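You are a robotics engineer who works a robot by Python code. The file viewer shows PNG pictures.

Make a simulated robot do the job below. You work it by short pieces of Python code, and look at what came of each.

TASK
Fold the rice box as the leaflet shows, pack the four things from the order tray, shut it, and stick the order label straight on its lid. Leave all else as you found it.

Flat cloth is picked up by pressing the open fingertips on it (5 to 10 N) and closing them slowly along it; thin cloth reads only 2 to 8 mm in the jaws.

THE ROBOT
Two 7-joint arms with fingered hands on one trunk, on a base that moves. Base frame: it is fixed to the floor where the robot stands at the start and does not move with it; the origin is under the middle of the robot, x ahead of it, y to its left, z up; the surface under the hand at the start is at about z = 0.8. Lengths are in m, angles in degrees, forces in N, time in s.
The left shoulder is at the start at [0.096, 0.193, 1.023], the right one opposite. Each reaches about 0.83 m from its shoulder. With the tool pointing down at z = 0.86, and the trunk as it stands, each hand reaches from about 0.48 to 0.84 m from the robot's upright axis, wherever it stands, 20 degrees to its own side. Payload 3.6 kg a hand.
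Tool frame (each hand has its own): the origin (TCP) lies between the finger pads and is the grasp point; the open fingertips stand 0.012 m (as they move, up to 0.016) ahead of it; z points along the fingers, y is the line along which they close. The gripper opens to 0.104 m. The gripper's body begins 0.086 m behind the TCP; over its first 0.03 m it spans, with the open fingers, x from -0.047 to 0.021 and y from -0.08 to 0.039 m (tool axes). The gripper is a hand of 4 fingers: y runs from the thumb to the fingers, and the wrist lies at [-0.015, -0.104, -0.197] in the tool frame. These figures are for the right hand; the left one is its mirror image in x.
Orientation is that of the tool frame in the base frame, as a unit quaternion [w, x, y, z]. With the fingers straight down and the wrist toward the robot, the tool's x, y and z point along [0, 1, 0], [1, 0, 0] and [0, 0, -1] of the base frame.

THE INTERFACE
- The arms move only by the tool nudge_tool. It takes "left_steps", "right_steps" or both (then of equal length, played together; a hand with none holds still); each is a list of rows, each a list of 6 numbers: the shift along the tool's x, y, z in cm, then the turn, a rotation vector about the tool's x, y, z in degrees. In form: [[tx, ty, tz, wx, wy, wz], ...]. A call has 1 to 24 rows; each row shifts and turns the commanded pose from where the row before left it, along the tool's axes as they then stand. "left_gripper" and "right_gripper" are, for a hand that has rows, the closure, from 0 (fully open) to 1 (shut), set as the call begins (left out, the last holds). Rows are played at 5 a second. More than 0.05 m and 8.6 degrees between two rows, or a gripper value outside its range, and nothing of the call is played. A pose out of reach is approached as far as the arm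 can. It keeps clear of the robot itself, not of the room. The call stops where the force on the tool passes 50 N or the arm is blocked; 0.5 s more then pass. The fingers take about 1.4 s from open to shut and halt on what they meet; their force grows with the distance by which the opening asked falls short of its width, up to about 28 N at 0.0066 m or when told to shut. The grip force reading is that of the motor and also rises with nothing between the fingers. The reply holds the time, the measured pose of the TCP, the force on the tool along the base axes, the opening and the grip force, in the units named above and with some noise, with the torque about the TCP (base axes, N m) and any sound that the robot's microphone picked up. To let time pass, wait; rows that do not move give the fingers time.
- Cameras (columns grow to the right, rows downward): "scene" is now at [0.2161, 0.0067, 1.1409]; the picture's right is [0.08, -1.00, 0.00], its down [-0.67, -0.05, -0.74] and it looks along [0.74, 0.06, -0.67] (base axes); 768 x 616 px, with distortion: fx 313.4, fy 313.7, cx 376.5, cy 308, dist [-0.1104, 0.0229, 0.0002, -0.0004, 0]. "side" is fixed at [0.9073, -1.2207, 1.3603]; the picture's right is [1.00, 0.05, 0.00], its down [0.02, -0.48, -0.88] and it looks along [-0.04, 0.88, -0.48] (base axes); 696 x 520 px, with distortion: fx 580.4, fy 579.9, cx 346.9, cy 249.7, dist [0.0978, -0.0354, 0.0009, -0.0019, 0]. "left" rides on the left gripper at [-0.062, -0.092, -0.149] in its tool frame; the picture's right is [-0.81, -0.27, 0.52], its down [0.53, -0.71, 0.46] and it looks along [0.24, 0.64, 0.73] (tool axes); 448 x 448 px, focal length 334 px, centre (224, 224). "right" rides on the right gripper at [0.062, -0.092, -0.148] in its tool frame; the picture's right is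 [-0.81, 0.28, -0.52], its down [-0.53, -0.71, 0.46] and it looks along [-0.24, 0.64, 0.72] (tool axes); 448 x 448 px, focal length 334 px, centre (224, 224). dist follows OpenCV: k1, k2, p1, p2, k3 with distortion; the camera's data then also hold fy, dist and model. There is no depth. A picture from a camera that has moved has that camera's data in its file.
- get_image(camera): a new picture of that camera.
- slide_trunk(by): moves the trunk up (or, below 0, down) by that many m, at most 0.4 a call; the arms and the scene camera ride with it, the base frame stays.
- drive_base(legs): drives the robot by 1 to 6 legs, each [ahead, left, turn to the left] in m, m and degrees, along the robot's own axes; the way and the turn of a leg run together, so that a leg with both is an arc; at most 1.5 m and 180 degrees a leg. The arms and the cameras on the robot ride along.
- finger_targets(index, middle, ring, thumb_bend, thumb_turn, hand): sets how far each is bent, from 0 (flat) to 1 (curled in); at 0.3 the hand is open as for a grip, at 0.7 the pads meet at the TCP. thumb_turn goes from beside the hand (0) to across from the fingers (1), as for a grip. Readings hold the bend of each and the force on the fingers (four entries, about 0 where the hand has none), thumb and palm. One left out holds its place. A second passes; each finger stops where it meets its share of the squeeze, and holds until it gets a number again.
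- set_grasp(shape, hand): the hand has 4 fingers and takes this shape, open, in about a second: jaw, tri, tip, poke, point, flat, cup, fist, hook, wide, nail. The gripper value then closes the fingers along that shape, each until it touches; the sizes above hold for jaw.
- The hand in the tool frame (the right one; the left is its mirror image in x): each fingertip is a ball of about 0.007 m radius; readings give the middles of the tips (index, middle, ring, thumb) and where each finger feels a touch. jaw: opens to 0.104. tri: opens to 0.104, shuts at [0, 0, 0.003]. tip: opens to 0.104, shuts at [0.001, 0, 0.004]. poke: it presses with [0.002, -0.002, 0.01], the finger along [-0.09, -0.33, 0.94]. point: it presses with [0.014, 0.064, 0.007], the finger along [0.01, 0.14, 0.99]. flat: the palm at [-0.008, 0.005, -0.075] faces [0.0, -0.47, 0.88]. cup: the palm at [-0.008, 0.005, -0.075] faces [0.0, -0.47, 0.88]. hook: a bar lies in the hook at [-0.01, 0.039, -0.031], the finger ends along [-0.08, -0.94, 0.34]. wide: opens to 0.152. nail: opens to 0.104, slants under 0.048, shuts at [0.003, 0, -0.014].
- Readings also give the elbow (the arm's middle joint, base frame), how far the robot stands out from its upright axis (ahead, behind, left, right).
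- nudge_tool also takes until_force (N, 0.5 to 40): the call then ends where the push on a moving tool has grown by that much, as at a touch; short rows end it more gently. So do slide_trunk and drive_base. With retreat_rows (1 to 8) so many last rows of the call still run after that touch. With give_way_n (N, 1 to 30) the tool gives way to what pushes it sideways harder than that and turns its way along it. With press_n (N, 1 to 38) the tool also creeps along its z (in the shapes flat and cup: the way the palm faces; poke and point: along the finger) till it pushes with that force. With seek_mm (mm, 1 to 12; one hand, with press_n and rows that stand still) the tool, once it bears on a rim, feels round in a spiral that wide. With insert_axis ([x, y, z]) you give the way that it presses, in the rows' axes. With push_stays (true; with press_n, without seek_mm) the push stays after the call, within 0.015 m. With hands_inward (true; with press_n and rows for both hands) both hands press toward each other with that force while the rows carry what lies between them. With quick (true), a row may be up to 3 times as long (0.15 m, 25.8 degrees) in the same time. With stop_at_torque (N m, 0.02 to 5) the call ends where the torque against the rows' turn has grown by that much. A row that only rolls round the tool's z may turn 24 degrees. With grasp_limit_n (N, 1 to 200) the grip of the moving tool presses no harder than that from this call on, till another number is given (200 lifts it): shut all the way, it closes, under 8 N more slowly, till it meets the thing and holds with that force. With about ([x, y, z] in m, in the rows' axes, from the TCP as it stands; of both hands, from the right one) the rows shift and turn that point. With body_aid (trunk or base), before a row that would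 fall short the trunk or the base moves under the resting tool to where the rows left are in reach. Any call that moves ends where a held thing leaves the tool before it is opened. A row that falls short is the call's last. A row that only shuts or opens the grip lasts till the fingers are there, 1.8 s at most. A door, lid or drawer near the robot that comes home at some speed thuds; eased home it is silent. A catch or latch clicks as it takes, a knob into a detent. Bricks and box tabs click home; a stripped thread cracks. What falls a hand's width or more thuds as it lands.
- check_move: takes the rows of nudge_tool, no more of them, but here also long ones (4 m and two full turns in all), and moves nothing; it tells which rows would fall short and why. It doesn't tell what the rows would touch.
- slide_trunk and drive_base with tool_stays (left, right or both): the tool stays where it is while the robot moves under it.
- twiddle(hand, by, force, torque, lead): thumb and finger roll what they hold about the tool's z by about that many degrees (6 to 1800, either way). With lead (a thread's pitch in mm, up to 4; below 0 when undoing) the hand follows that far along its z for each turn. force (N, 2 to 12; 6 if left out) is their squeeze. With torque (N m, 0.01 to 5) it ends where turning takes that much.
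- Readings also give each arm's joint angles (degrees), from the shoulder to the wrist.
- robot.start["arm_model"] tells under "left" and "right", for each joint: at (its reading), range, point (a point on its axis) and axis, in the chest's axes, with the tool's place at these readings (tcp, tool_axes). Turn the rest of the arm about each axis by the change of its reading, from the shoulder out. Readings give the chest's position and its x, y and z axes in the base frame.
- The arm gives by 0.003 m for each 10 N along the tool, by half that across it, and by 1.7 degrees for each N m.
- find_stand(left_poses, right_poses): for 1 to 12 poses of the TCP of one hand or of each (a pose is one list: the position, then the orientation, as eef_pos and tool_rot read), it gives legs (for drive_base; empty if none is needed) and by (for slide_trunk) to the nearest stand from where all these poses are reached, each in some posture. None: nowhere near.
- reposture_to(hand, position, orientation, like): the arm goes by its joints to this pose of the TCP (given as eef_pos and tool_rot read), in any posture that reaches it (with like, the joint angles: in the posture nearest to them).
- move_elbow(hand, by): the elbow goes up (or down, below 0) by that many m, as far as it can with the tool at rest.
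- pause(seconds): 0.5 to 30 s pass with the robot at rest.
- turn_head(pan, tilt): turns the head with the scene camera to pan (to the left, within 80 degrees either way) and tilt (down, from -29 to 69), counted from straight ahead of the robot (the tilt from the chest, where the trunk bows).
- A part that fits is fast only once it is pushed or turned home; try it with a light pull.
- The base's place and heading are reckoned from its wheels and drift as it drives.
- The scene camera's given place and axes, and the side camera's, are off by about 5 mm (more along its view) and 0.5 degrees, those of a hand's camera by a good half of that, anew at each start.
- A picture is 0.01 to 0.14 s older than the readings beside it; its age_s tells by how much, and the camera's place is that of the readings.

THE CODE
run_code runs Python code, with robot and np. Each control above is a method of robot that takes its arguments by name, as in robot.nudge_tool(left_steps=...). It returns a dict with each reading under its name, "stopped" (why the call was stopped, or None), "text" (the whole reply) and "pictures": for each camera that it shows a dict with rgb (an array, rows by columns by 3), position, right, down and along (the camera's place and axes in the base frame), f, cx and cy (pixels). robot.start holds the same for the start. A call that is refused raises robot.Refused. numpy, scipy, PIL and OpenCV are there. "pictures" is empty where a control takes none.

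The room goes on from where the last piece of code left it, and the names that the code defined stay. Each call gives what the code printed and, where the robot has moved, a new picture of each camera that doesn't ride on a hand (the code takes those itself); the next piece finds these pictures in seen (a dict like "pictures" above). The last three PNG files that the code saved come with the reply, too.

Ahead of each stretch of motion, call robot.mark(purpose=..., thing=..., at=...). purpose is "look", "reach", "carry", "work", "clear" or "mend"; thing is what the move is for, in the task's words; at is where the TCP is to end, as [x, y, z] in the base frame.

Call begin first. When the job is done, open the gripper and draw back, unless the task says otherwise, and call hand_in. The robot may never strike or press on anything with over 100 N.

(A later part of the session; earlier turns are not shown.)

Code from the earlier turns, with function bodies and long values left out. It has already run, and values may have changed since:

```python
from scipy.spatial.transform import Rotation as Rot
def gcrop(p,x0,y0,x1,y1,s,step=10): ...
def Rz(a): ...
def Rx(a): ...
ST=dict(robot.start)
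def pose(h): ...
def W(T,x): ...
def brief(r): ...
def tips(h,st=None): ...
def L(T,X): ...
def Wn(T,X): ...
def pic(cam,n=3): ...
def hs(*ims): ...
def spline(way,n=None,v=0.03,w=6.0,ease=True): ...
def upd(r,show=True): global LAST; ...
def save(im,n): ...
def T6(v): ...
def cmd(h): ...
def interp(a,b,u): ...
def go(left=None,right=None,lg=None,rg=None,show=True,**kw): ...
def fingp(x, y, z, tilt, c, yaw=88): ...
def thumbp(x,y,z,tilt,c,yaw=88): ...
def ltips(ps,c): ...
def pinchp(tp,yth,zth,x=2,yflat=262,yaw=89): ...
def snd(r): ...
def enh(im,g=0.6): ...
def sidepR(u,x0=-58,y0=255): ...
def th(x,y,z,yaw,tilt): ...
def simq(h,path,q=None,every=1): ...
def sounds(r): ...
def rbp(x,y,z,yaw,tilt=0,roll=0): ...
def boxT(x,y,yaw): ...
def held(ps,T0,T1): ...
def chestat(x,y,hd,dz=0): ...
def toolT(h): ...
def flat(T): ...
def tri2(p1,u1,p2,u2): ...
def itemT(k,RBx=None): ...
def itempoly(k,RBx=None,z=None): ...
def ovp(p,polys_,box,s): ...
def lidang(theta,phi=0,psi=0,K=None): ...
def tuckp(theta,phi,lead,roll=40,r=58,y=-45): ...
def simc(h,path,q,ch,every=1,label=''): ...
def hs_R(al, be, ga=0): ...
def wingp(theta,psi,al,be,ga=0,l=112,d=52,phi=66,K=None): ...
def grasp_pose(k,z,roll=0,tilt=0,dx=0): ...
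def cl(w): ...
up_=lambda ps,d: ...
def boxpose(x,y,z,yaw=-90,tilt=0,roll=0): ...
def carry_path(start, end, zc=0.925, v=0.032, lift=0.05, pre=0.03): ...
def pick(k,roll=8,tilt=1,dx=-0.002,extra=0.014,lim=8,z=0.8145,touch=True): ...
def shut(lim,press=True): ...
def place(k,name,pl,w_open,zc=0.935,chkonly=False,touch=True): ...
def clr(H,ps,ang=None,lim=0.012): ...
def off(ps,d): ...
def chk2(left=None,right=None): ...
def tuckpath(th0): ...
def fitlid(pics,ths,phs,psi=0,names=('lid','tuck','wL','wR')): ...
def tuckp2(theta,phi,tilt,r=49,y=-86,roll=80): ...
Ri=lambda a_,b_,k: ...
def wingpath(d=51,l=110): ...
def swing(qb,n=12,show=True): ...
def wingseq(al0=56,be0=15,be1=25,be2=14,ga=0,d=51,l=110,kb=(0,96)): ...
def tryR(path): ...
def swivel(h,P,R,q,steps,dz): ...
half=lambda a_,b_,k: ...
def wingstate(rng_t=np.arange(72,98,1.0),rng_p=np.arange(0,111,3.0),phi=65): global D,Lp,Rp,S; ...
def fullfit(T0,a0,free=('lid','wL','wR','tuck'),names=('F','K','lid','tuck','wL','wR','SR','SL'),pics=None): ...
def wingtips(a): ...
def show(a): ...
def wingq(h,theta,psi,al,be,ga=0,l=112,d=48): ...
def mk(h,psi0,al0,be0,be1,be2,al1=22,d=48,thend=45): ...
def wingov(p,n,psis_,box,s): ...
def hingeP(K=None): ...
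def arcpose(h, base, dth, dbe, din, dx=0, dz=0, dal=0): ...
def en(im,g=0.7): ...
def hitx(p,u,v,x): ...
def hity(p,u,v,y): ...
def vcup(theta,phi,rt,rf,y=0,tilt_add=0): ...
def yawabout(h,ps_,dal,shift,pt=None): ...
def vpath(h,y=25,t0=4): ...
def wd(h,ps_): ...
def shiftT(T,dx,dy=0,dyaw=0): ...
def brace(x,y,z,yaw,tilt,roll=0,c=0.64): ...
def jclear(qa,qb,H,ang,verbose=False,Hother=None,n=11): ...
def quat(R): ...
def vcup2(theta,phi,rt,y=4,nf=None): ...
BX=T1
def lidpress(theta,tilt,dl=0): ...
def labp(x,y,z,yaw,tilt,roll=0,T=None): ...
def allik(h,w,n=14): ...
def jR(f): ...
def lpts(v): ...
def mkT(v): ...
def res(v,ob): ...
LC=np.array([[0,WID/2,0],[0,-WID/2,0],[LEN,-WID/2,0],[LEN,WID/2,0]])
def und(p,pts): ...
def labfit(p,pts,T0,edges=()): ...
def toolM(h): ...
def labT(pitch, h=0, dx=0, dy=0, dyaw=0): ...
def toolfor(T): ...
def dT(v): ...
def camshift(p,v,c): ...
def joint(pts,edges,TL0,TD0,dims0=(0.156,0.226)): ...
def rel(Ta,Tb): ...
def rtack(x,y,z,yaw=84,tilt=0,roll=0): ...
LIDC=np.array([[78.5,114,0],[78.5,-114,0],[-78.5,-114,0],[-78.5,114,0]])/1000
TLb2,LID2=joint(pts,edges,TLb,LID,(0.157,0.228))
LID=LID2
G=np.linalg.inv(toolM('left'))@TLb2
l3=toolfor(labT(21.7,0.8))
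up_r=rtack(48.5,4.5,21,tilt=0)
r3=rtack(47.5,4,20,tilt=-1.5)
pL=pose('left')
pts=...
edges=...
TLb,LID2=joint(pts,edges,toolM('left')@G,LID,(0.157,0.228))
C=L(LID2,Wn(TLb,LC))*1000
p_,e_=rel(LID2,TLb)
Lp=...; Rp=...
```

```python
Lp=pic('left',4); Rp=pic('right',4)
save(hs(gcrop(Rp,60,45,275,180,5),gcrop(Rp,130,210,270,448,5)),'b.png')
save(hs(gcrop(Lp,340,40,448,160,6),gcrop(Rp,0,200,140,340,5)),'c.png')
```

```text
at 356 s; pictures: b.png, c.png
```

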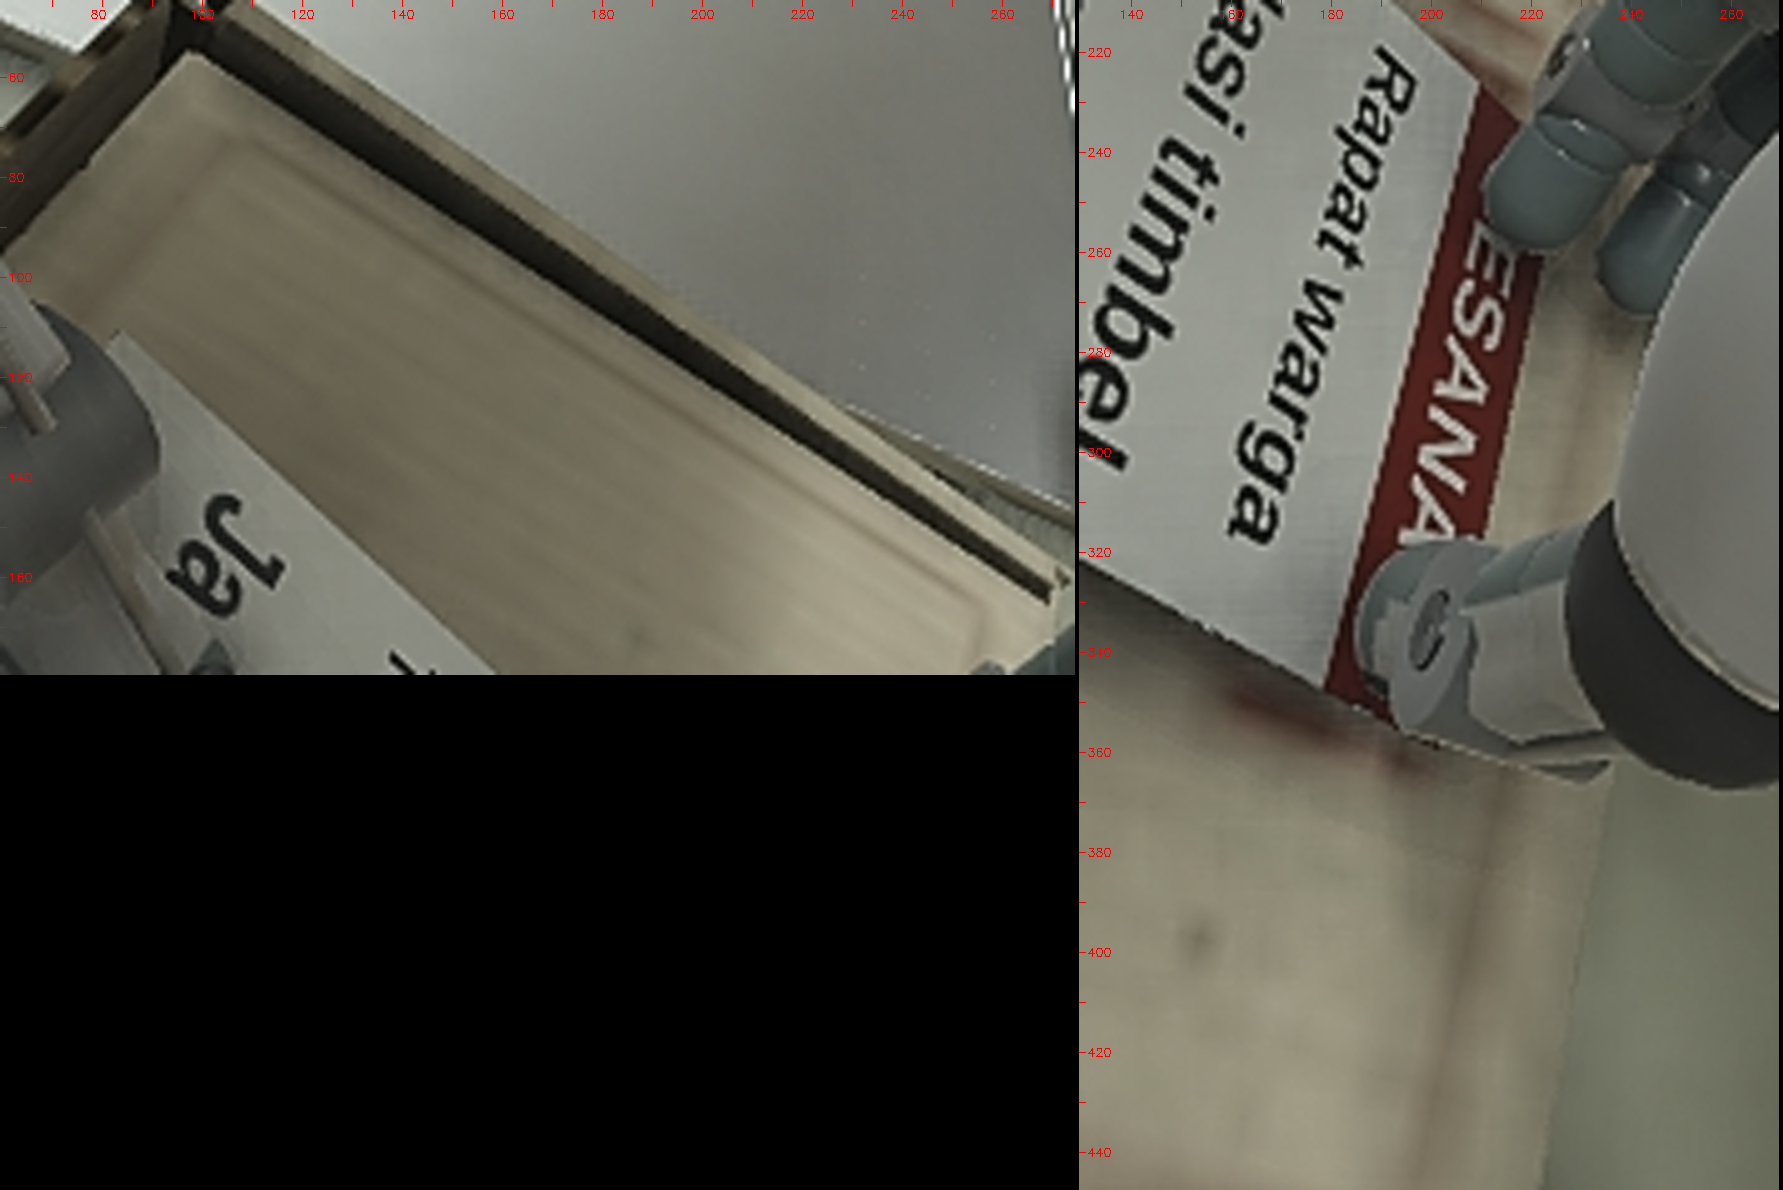

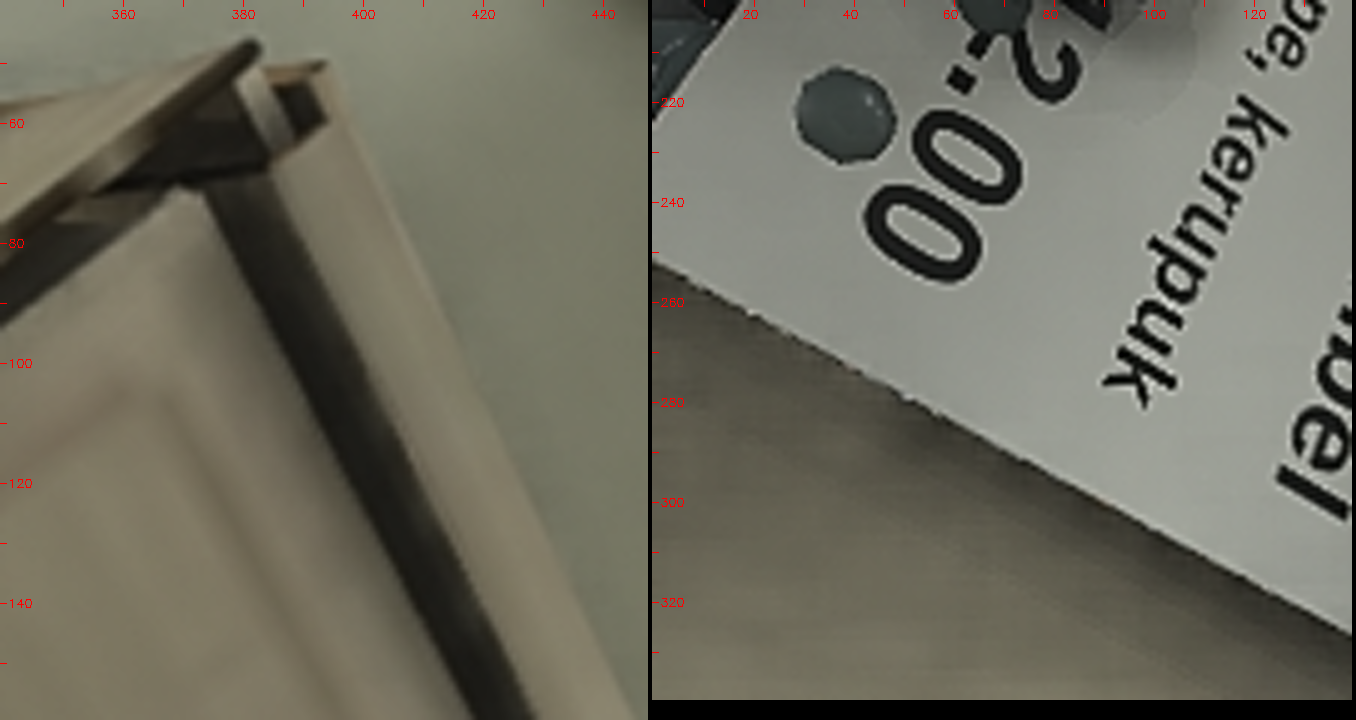

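```python
pts=[('L','NL',262.3,245.8),('L','FL',340.3,321.3),('L','HL',332.2,312.7),('L','HR',243.5,370.3),
     ('R','NL',83.7,110.7),('R','HL',210.3,226),('R','HR',178.5,347.5),
     ('L','fl',371.7,69.5),('L','br',214,421.7),('R','fl',98,54.5),('R','bl',270.5,166)]
edges=[('L','NR','FR',190,346),('L','NL','NR',224,274),('L','FL','FR',290,354),('R','NR','FR',0,252),('R','NR','FR',139,326.7),('R','FL','FR',222.3,261),('R','NL','FL',158.5,179),('R','NL','NR',0,224),
       ('L','fl','fr',340,93.7),('L','fl','bl',418,159),('L','fr','br',170,383.7),('L','bl','br',322,359.5),('L','bl','br',280,383.8),
       ('R','fl','fr',60,94),('R','bl','br',222,447),('R','bl','br',235.5,366)]
TLb,LID2=joint(pts,edges,TLb,LID,(0.157,0.228))
C=L(LID2,Wn(TLb,LC))*1000; p_,e_=rel(LID2,TLb); print('lid change',rel(LID,LID2)); print('label in lid',p_,e_,C.round(1)); print((L(LID2,tips('right'))*1000).round(1),(L(LID2,tips('left'))*1000).round(1))
```

```text
res [-0.   0.1  0.9  0.1 -0.5 -0.4 -0.6 -0.8 -0.1 -0.4 -0.6  0.5  0.3  0.1  0.1  0.3  0.6  0.1 -0.7 -0.1  0.3  0.1 -0.5 -0.2 -0.2  0.1  0.3  1.3 -0.2  0.1  0.1
  0.2 -0.1  0.2  0.2  0.4 -0.8 -0.1  0.3 -0.4  0.2  0.   0.1 -0.3  0.4 -0.3  0.4  0.7]
cam [ 0.001 -0.001  0.001  0.     0.001 -0.004] dims [0.158 0.229]
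lid change (array([ 0.4, -1. ,  1.2]), array([-0.12,  0.4 , -0.09]))
label in lid [-51.1 -22.2  44.3] [ 1.55 21.9  -0.3 ] [[-52.2  16.4  44.1]
 [-50.  -60.8  44.5]
 [ 58.3 -57.9   0.9]
 [ 56.1  19.3   0.6]]
[[ 46.    3.8  15.9]
 [ 63.    3.1  16.2]
 [ 78.6   1.8  19.5]
 [ 47.  -49.   17.6]] [[-38.8 -13.5  33.1]
 [-40.8 -27.4  33.1]
 [-43.4 -43.   36.4]
 [-35.2 -17.6  43.4]]
at 356 s; pictures: none, as the robot has not moved
```

```python
LID=LID2; pL=pose('left'); c0=W(LID,[0.048,-0.052,0]); Rr_=Rz(-1.5)
l4=(c0+Rr_@(pL[0]-c0),Rr_@pL[1])
robot.mark(purpose='work',thing='order label',at=l4[0].tolist())
r=go([l4],show=False); print(ST['left_fingertips'])
ex=lambda dx,dz:(l4[0]+LID[:3,:3]@np.array([dx,0,dz])/1000,l4[1])
robot.mark(purpose='clear',thing='order label',at=ex(-46,10)[0].tolist())
r=go([ex(0,2),ex(0,3),ex(-5,3),ex(-14,3),ex(-24,4),ex(-35,6),ex(-46,10)],lg=0.87,left_from=l4,grasp_limit_n=200)
print((L(LID,tips('right'))*1000).round(1))
Lp=pic('left',3); Rp=pic('right',3); D=pic('side',3)
tg=Wn(labT(0,0.5),LC)
save(hs(ovp(Lp,[tg,Wn(LID,LIDC)],(0,0,448,448),2),ovp(Rp,[tg,Wn(LID,LIDC)],(0,0,448,448),2)),'a.png')
save(gcrop(D,195,160,320,280,10),'b.png')
```

```text
[[-0.0027, 0.0033, 0.0036], [0.0111, 0.0031, 0.0025], [0.0268, 0.0016, 0.0007], [0.002, -0.0088, 0.0027]]
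t=359.6 stopped: None | left joints allow a turn about the tool's z of: [100.0, -70.0]
  left [ 0.604 -0.201  0.923] F [-0.5, -0.9, -0.6] open 0.014 ff [0.1, 0.0, 0.0, 0.0, 0.0, 0.1] q [123, 24, -94, 134, 62, -93, -83]
  right [ 0.74  -0.189  0.893] F [0.0, 0.1, 4.2] open 0.0382 ff [3.6, 0.0, 0.0, 0.0, 0.1, 0.1] q [98, 25, -56, 83, 80, -75, -28]
[[ 46.    3.   10.6]
 [ 63.1   2.1  10.9]
 [ 78.7   0.7  14.1]
 [ 47.7 -49.9  11.6]]
at 360 s; pictures: scene, side, a.png, b.png
```

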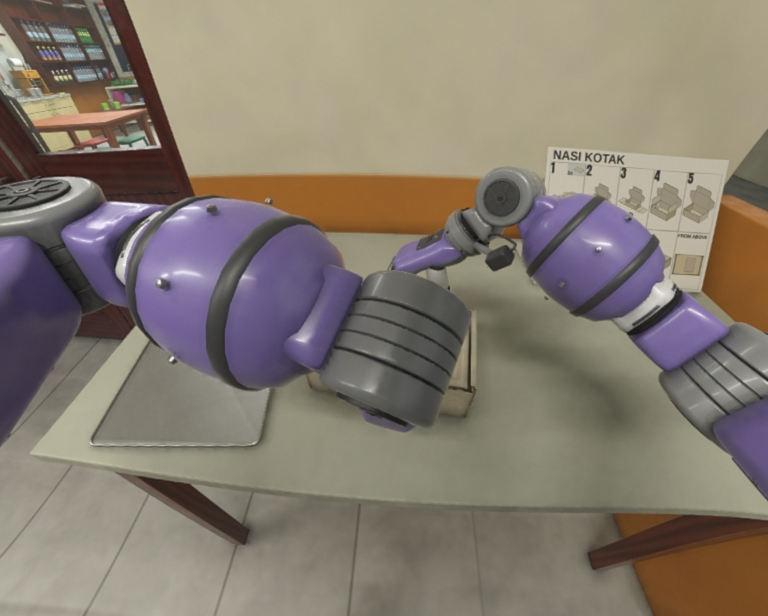

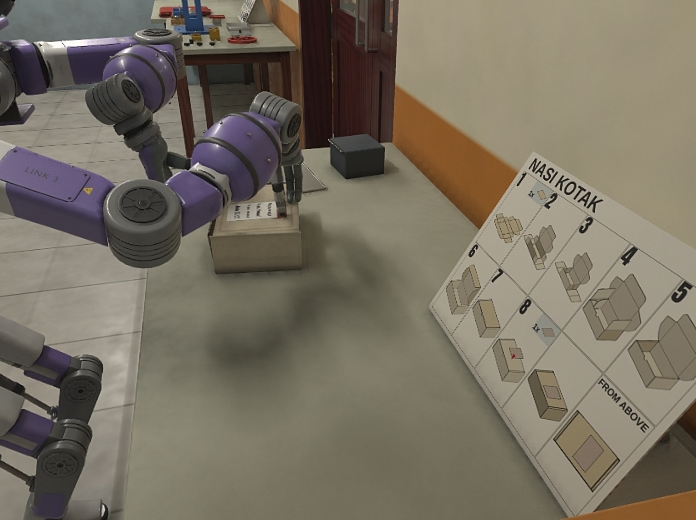

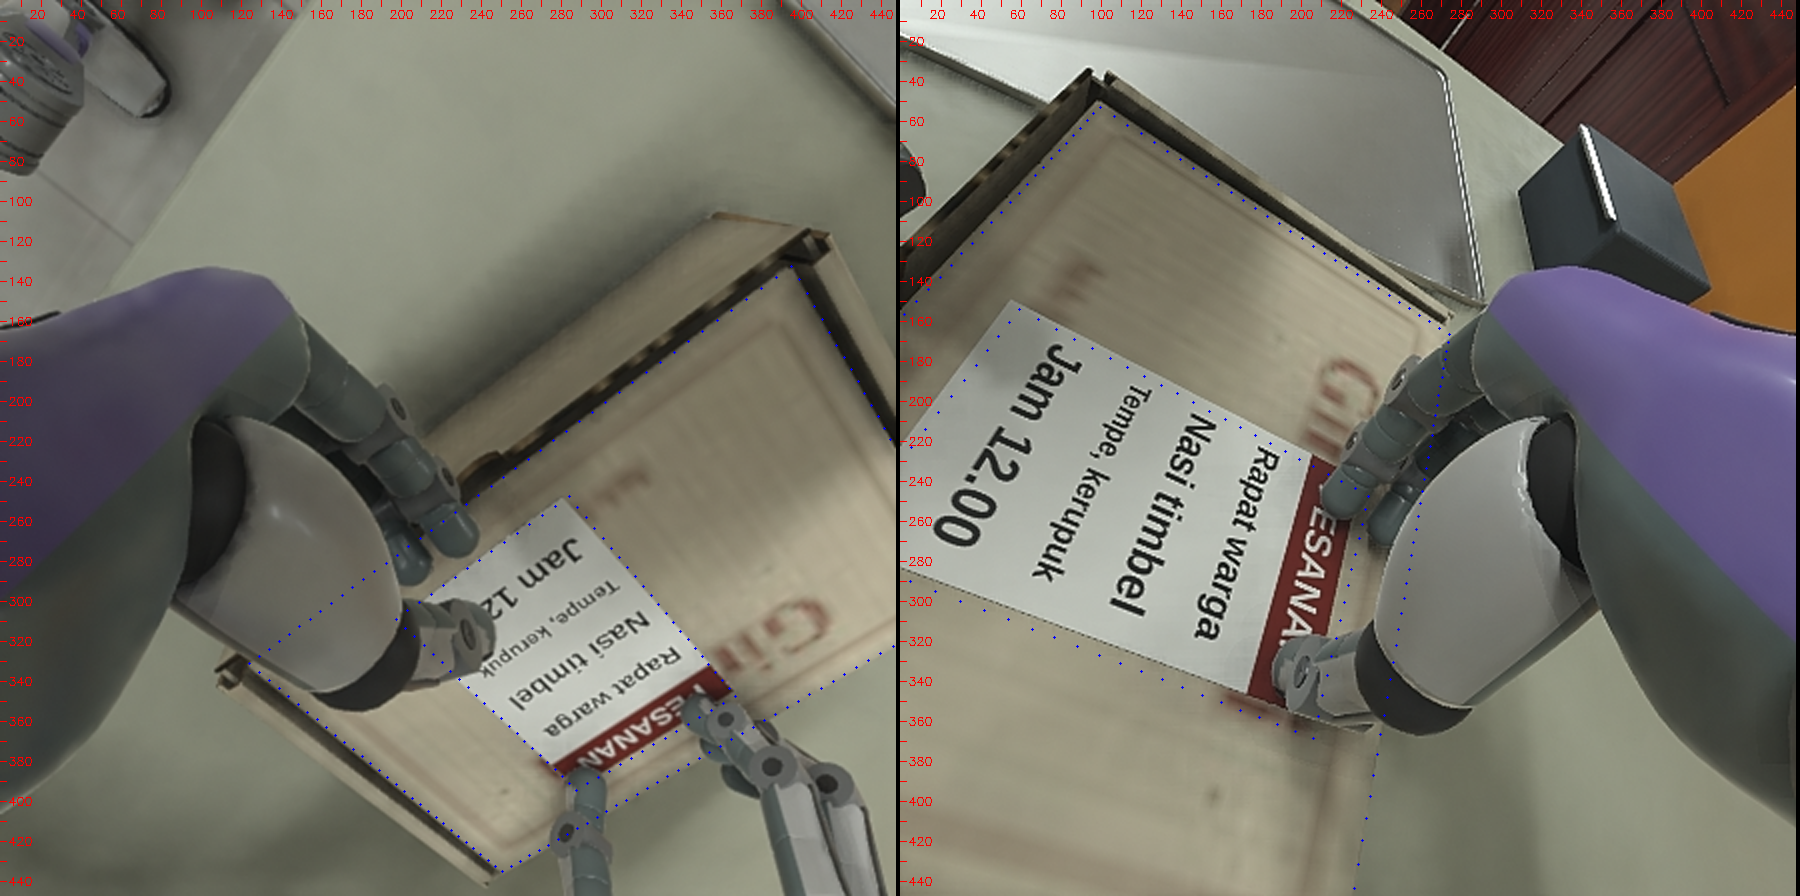

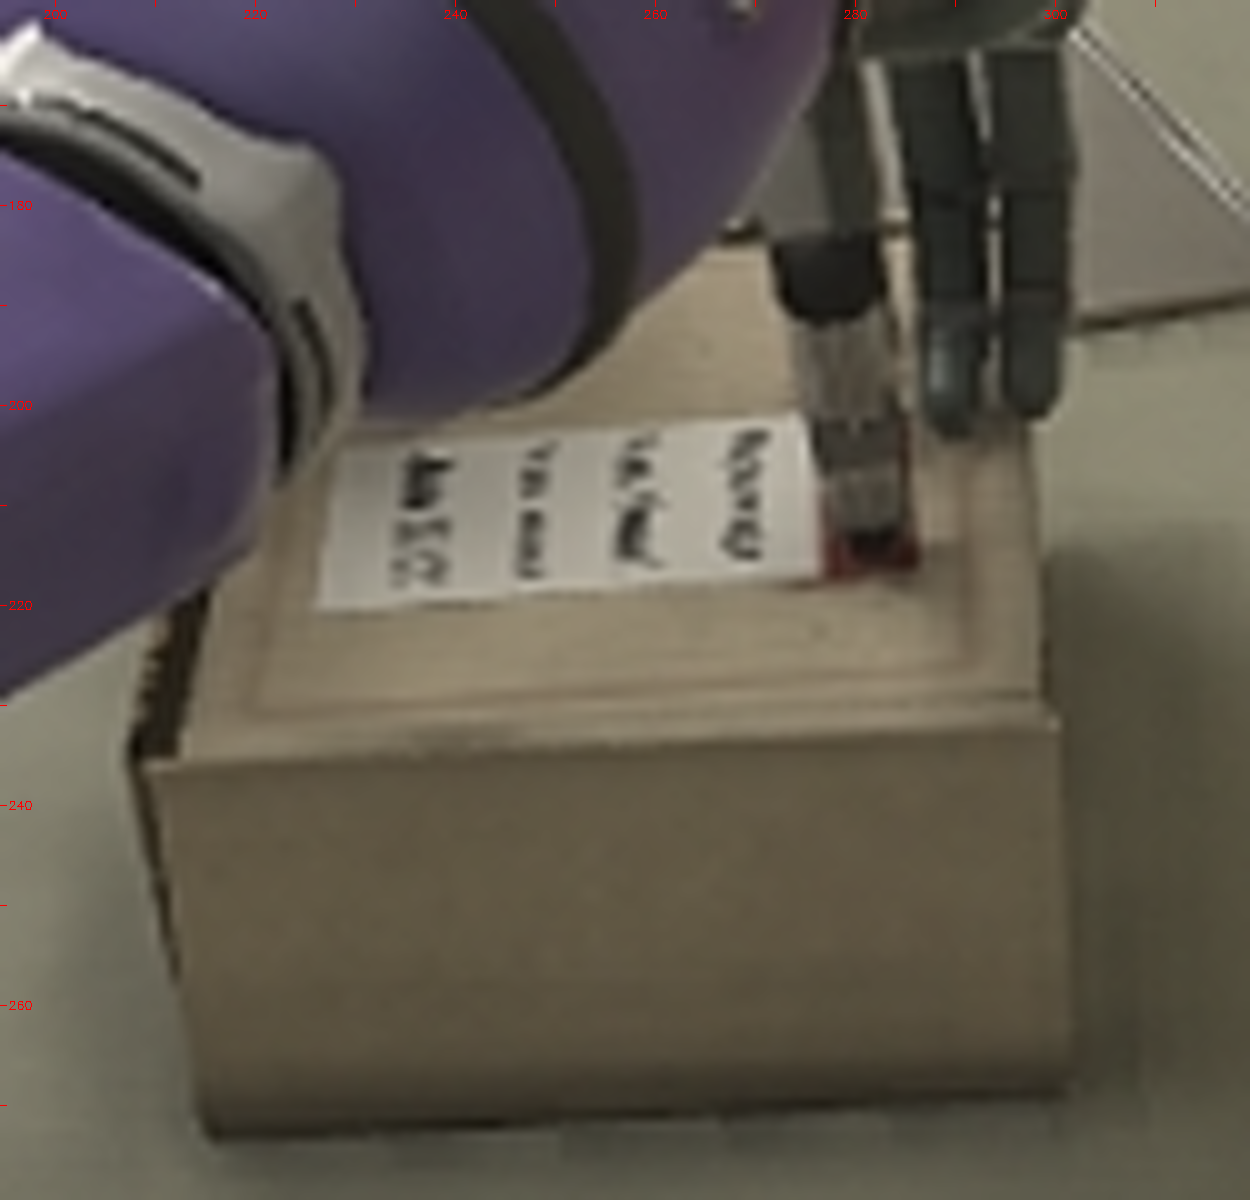

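```python
pL=pose('left')
restL=(W(BX,[-0.055,0.20,0.19]),Rz(8)@pL[1])
way=[(W(BX,[-0.088,0.03,0.15]),pL[1]),restL]
chk2(way)
robot.mark(purpose='clear',thing='order label',at=restL[0].tolist())
r=go(spline([pL]+way,n=9),lg=0.3)
robot.mark(purpose='work',thing='order label',at=pose('right')[0].tolist())
r=upd(robot.nudge_tool(right_steps=[[0]*6]*4,press_n=10),False); brief(r); print((L(LID,tips('right'))*1000).round(1),ST.get('right_touch'))
S=pic('scene',4); Rp=pic('right',3)
save(hs(ovp(S,[tg,Wn(LID,LIDC)],(285,265,495,430),5),ovp(Rp,[tg,Wn(LID,LIDC)],(0,0,448,448),2)),'a.png')
```

```text
every row is in reach
left fingertips at the last pose, as now bent (base frame): [[0.605, 0.024, 0.98], [0.609, 0.007, 0.979], [0.609, -0.009, 0.979], [0.618, 0.019, 1.006]]
t=361.9 stopped: None | left joints allow a turn about the tool's z of: [100.0, -100.0]
  left [0.608 0.018 0.995] F [0.5, -0.5, 0.4] open 0.0709 ff [0.0, 0.0, 0.0, 0.0, 0.0, 0.0] q [128, 64, -86, 132, 74, -86, -116]
  right [ 0.74  -0.19   0.893] F [-0.4, 0.7, 3.5] open 0.0382 ff [3.2, 0.0, 0.1, 0.1, 0.1, 0.1] q [97, 25, -57, 83, 80, -75, -28]
t=363.0 stopped: None | right joints allow a turn about the tool's z of: [190.0, -70.0]
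  left [0.606 0.017 0.994] F [-0.2, -0.4, 0.6] open 0.0709 ff [0.0, 0.0, 0.1, 0.0, 0.1, 0.1] q [129, 64, -86, 132, 74, -86, -116]
  right [ 0.739 -0.189  0.892] F [-1.0, 0.0, 9.6] open 0.0384 ff [8.4, 0.1, 0.0, 0.0, 0.7, 0.0] q [97, 25, -56, 83, 80, -75, -29]
[[ 45.3   2.9   9.5]
 [ 62.4   2.7  10.5]
 [ 78.    1.3  13.7]
 [ 47.1 -49.3  11. ]] [[0.0105, 0.0268, 0.0121], None, None, [0.0032, -0.0301, 0.0127]]
at 363 s; pictures: scene, side, a.png
```

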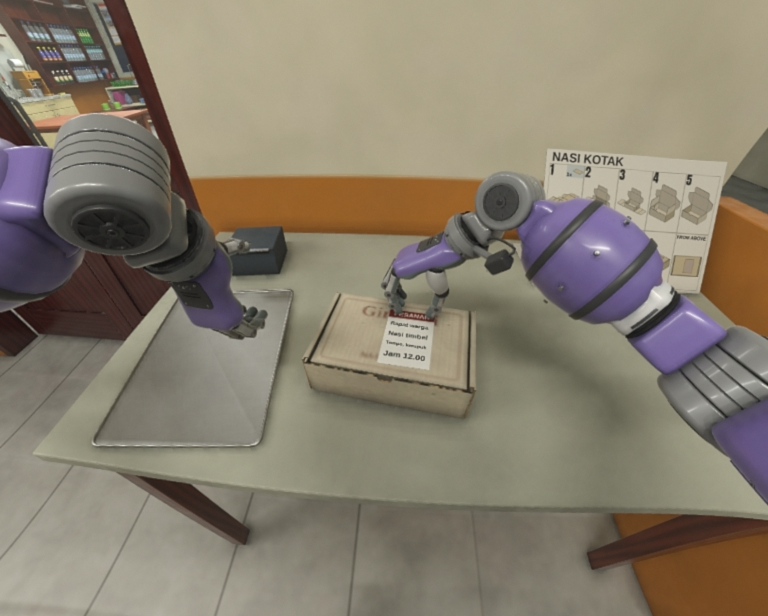

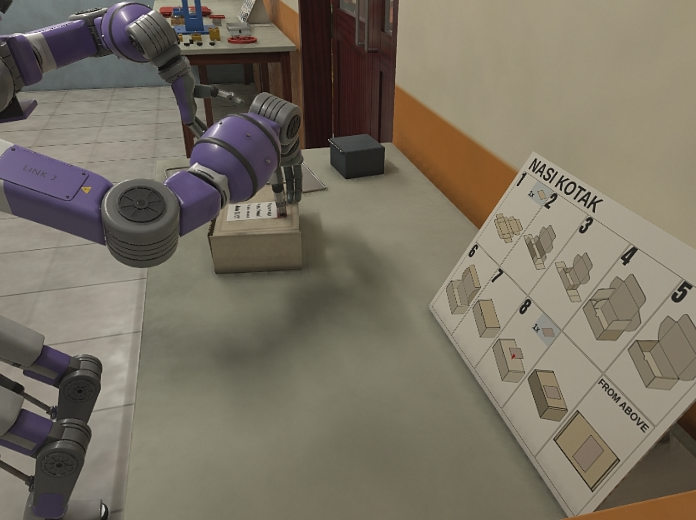

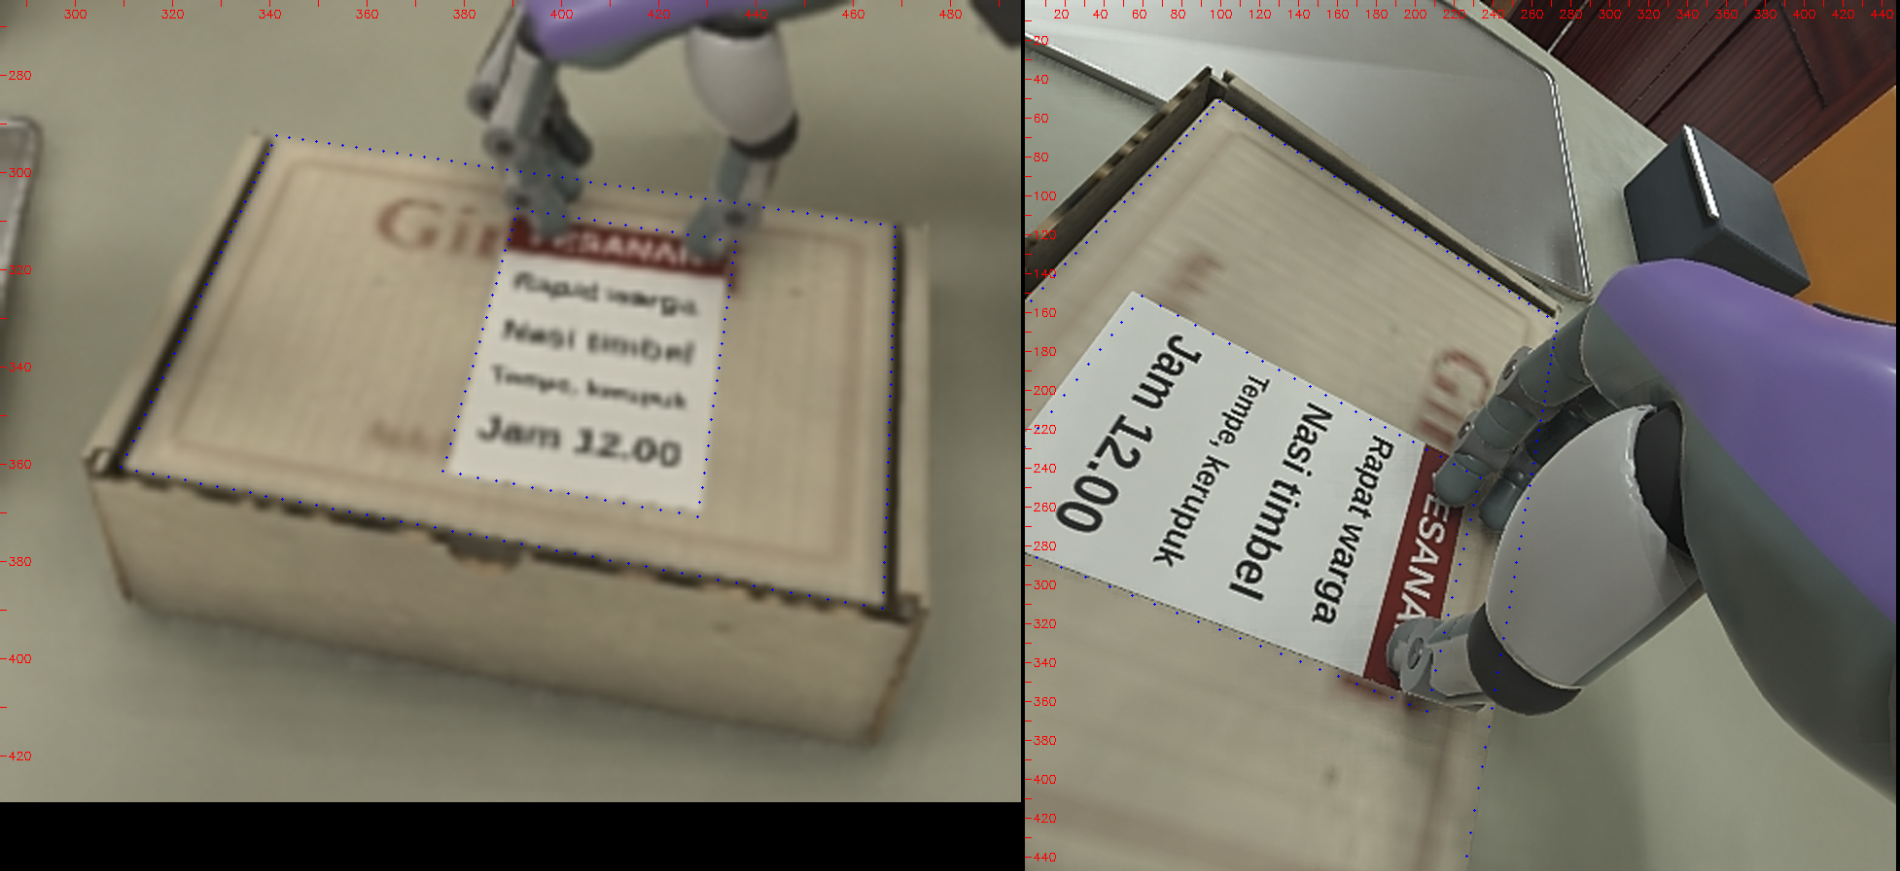

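```python
b=cmd('right'); ti=np.array(ST['right_fingertips'][0])
def rock(b,deg):
    R=b[1]@Rx(0); Rn=Rot.from_rotvec(np.radians(deg)*b[1][:,0]).as_matrix()@b[1]
    return (b[0]+b[1]@ti-Rn@ti,Rn)
tt=np.array(ST['right_fingertips'][3])
sgn=1 if (rock(b,2)[0]+rock(b,2)[1]@tt)[2]<(b[0]+b[1]@tt)[2] else -1
r=go(right=[rock(b,sgn*1.2),rock(b,sgn*2.2),rock(b,sgn*2.2)],right_from=b,press_n=10); print((L(LID,tips('right'))*1000).round(1))
c1=rtack(0,-20.6,12.5,tilt=-7)
robot.mark(purpose='work',thing='order label',at=c1[0].tolist())
b=cmd('right')
r=go(right=spline([b,rtack(43,1,19,tilt=-1),rtack(8,-17,20,tilt=-6),c1],n=6),right_from=b,show=False)
r=upd(robot.nudge_tool(right_steps=[[0]*6]*5,press_n=9),False); brief(r); print((L(LID,tips('right'))*1000).round(1),ST.get('right_touch'))
S=pic('scene',4); Rp=pic('right',3)
save(hs(ovp(S,[tg,Wn(LID,LIDC)],(285,265,495,430),5),ovp(Rp,[tg,Wn(LID,LIDC)],(0,0,448,448),2)),'a.png')
```

```text
t=364.2 stopped: None | right joints allow a turn about the tool's z of: [200.0, -70.0]
  left [0.606 0.017 0.994] F [0.3, -0.1, 0.9] open 0.0709 ff [0.0, 0.1, 0.1, 0.1, 0.0, 0.1] q [129, 64, -86, 132, 74, -86, -116]
  right [ 0.739 -0.189  0.893] F [-0.1, -0.5, 11.7] open 0.0376 ff [0.1, 0.0, 0.0, 0.1, 11.6, 0.1] q [96, 26, -56, 84, 80, -74, -29]
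[[ 44.8   4.   11.1]
 [ 62.    2.4  11.6]
 [ 77.5   1.   14.8]
 [ 46.7 -49.6  11. ]]
t=367.1 stopped: None | right joints allow a turn about the tool's z of: [190.0, -140.0]
  left [0.606 0.018 0.995] F [-1.0, 0.1, -1.1] open 0.0709 ff [0.1, 0.1, 0.0, 0.1, 0.0, 0.0] q [129, 64, -86, 132, 74, -86, -116]
  right [ 0.699 -0.217  0.893] F [0.4, 0.1, 7.9] open 0.037 ff [8.0, 0.0, 0.0, 0.0, 0.1, 0.0] q [96, 30, -58, 96, 77, -80, -19]
[[  1.5 -20.5   9.5]
 [ 18.5 -20.6  10.5]
 [ 34.1 -21.8  13.7]
 [  2.8 -72.2  16.6]] [[0.01, 0.0261, 0.0125], None, None, None]
at 367 s; pictures: scene, side, a.png
```

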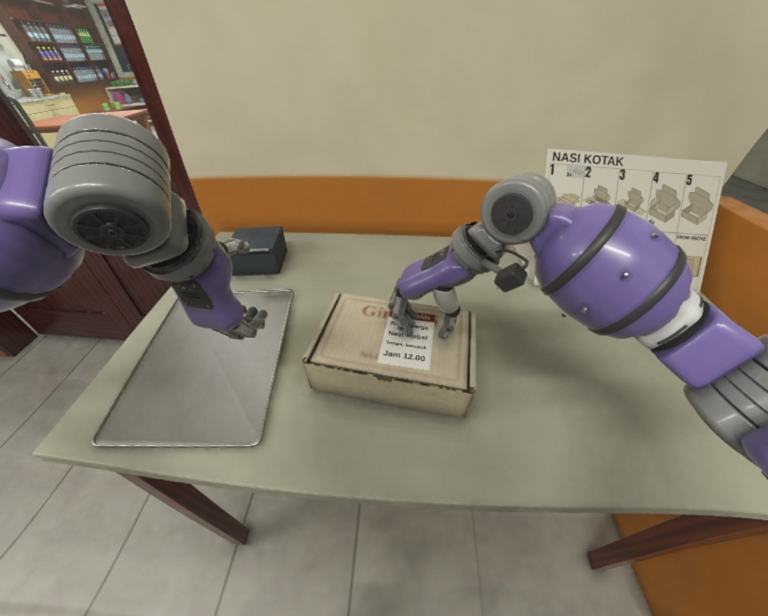

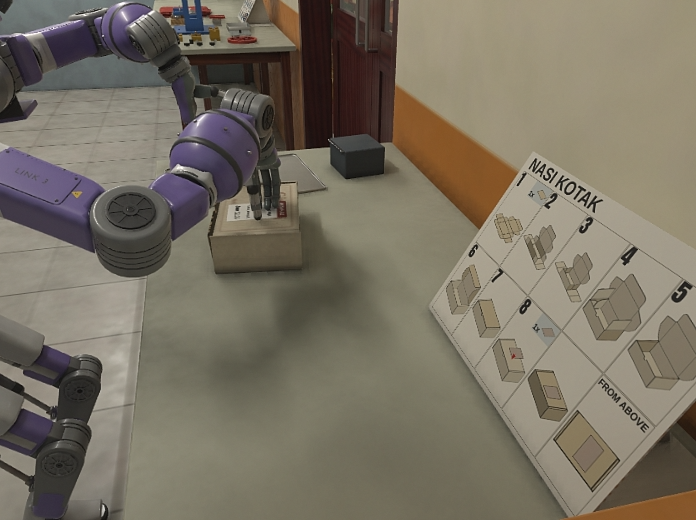

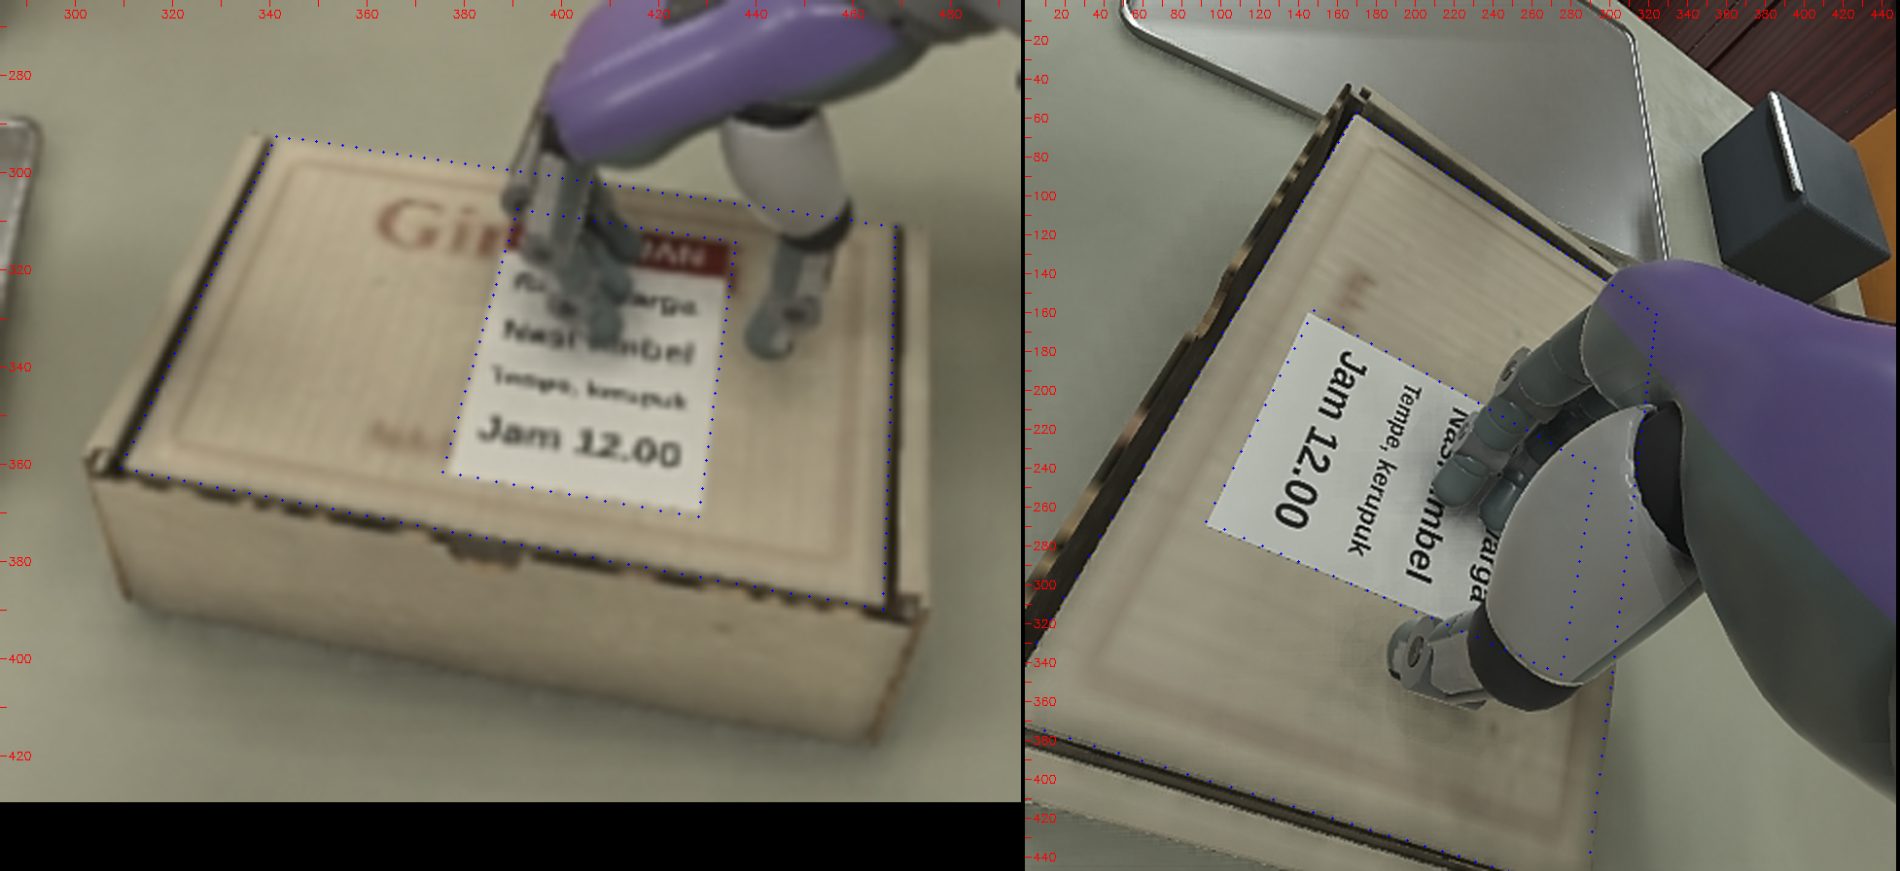

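```python
Rp0=Rp; S0=S; b=cmd('right'); p0R=pose('right')
dxs=lambda b,d:(b[0]+LID[:3,0]*d/1000,b[1])
robot.mark(purpose='work',thing='order label',at=dxs(b,-45)[0].tolist())
r=go(right=[dxs(b,d) for d in (0,-2.5,-5,-8)],right_from=b,press_n=5); print((L(LID,tips('right'))*1000).round(1),ST.get('right_touch'),np.array(ST['right_ft_force'])@LID[:3,:3])
S=pic('scene',4); Rp=pic('right',3)
save(hs(ovp(S,[tg,Wn(LID,LIDC)],(285,265,495,430),5),ovp(Rp,[tg,Wn(LID,LIDC)],(0,0,448,448),2)),'a.png')
```

```text
t=368.3 stopped: None | right joints allow a turn about the tool's z of: [200.0, -140.0]
  left [0.607 0.018 0.995] F [-0.1, 0.7, 0.4] open 0.0709 ff [0.0, 0.0, 0.0, 0.1, 0.0, 0.0] q [129, 64, -86, 132, 74, -86, -116]
  right [ 0.691 -0.219  0.894] F [1.4, 0.4, 5.1] open 0.0368 ff [5.6, 0.1, 0.1, 0.0, 0.1, 0.0] q [96, 30, -58, 98, 77, -80, -17]
[[ -7.  -19.5  11.1]
 [ 10.4 -21.6  11.7]
 [ 25.9 -22.7  14.9]
 [ -5.3 -73.2  17.8]] [[0.0097, 0.0269, 0.0119], None, None, None] [1.594 0.239 5.053]
at 368 s; pictures: scene, side, a.png
```

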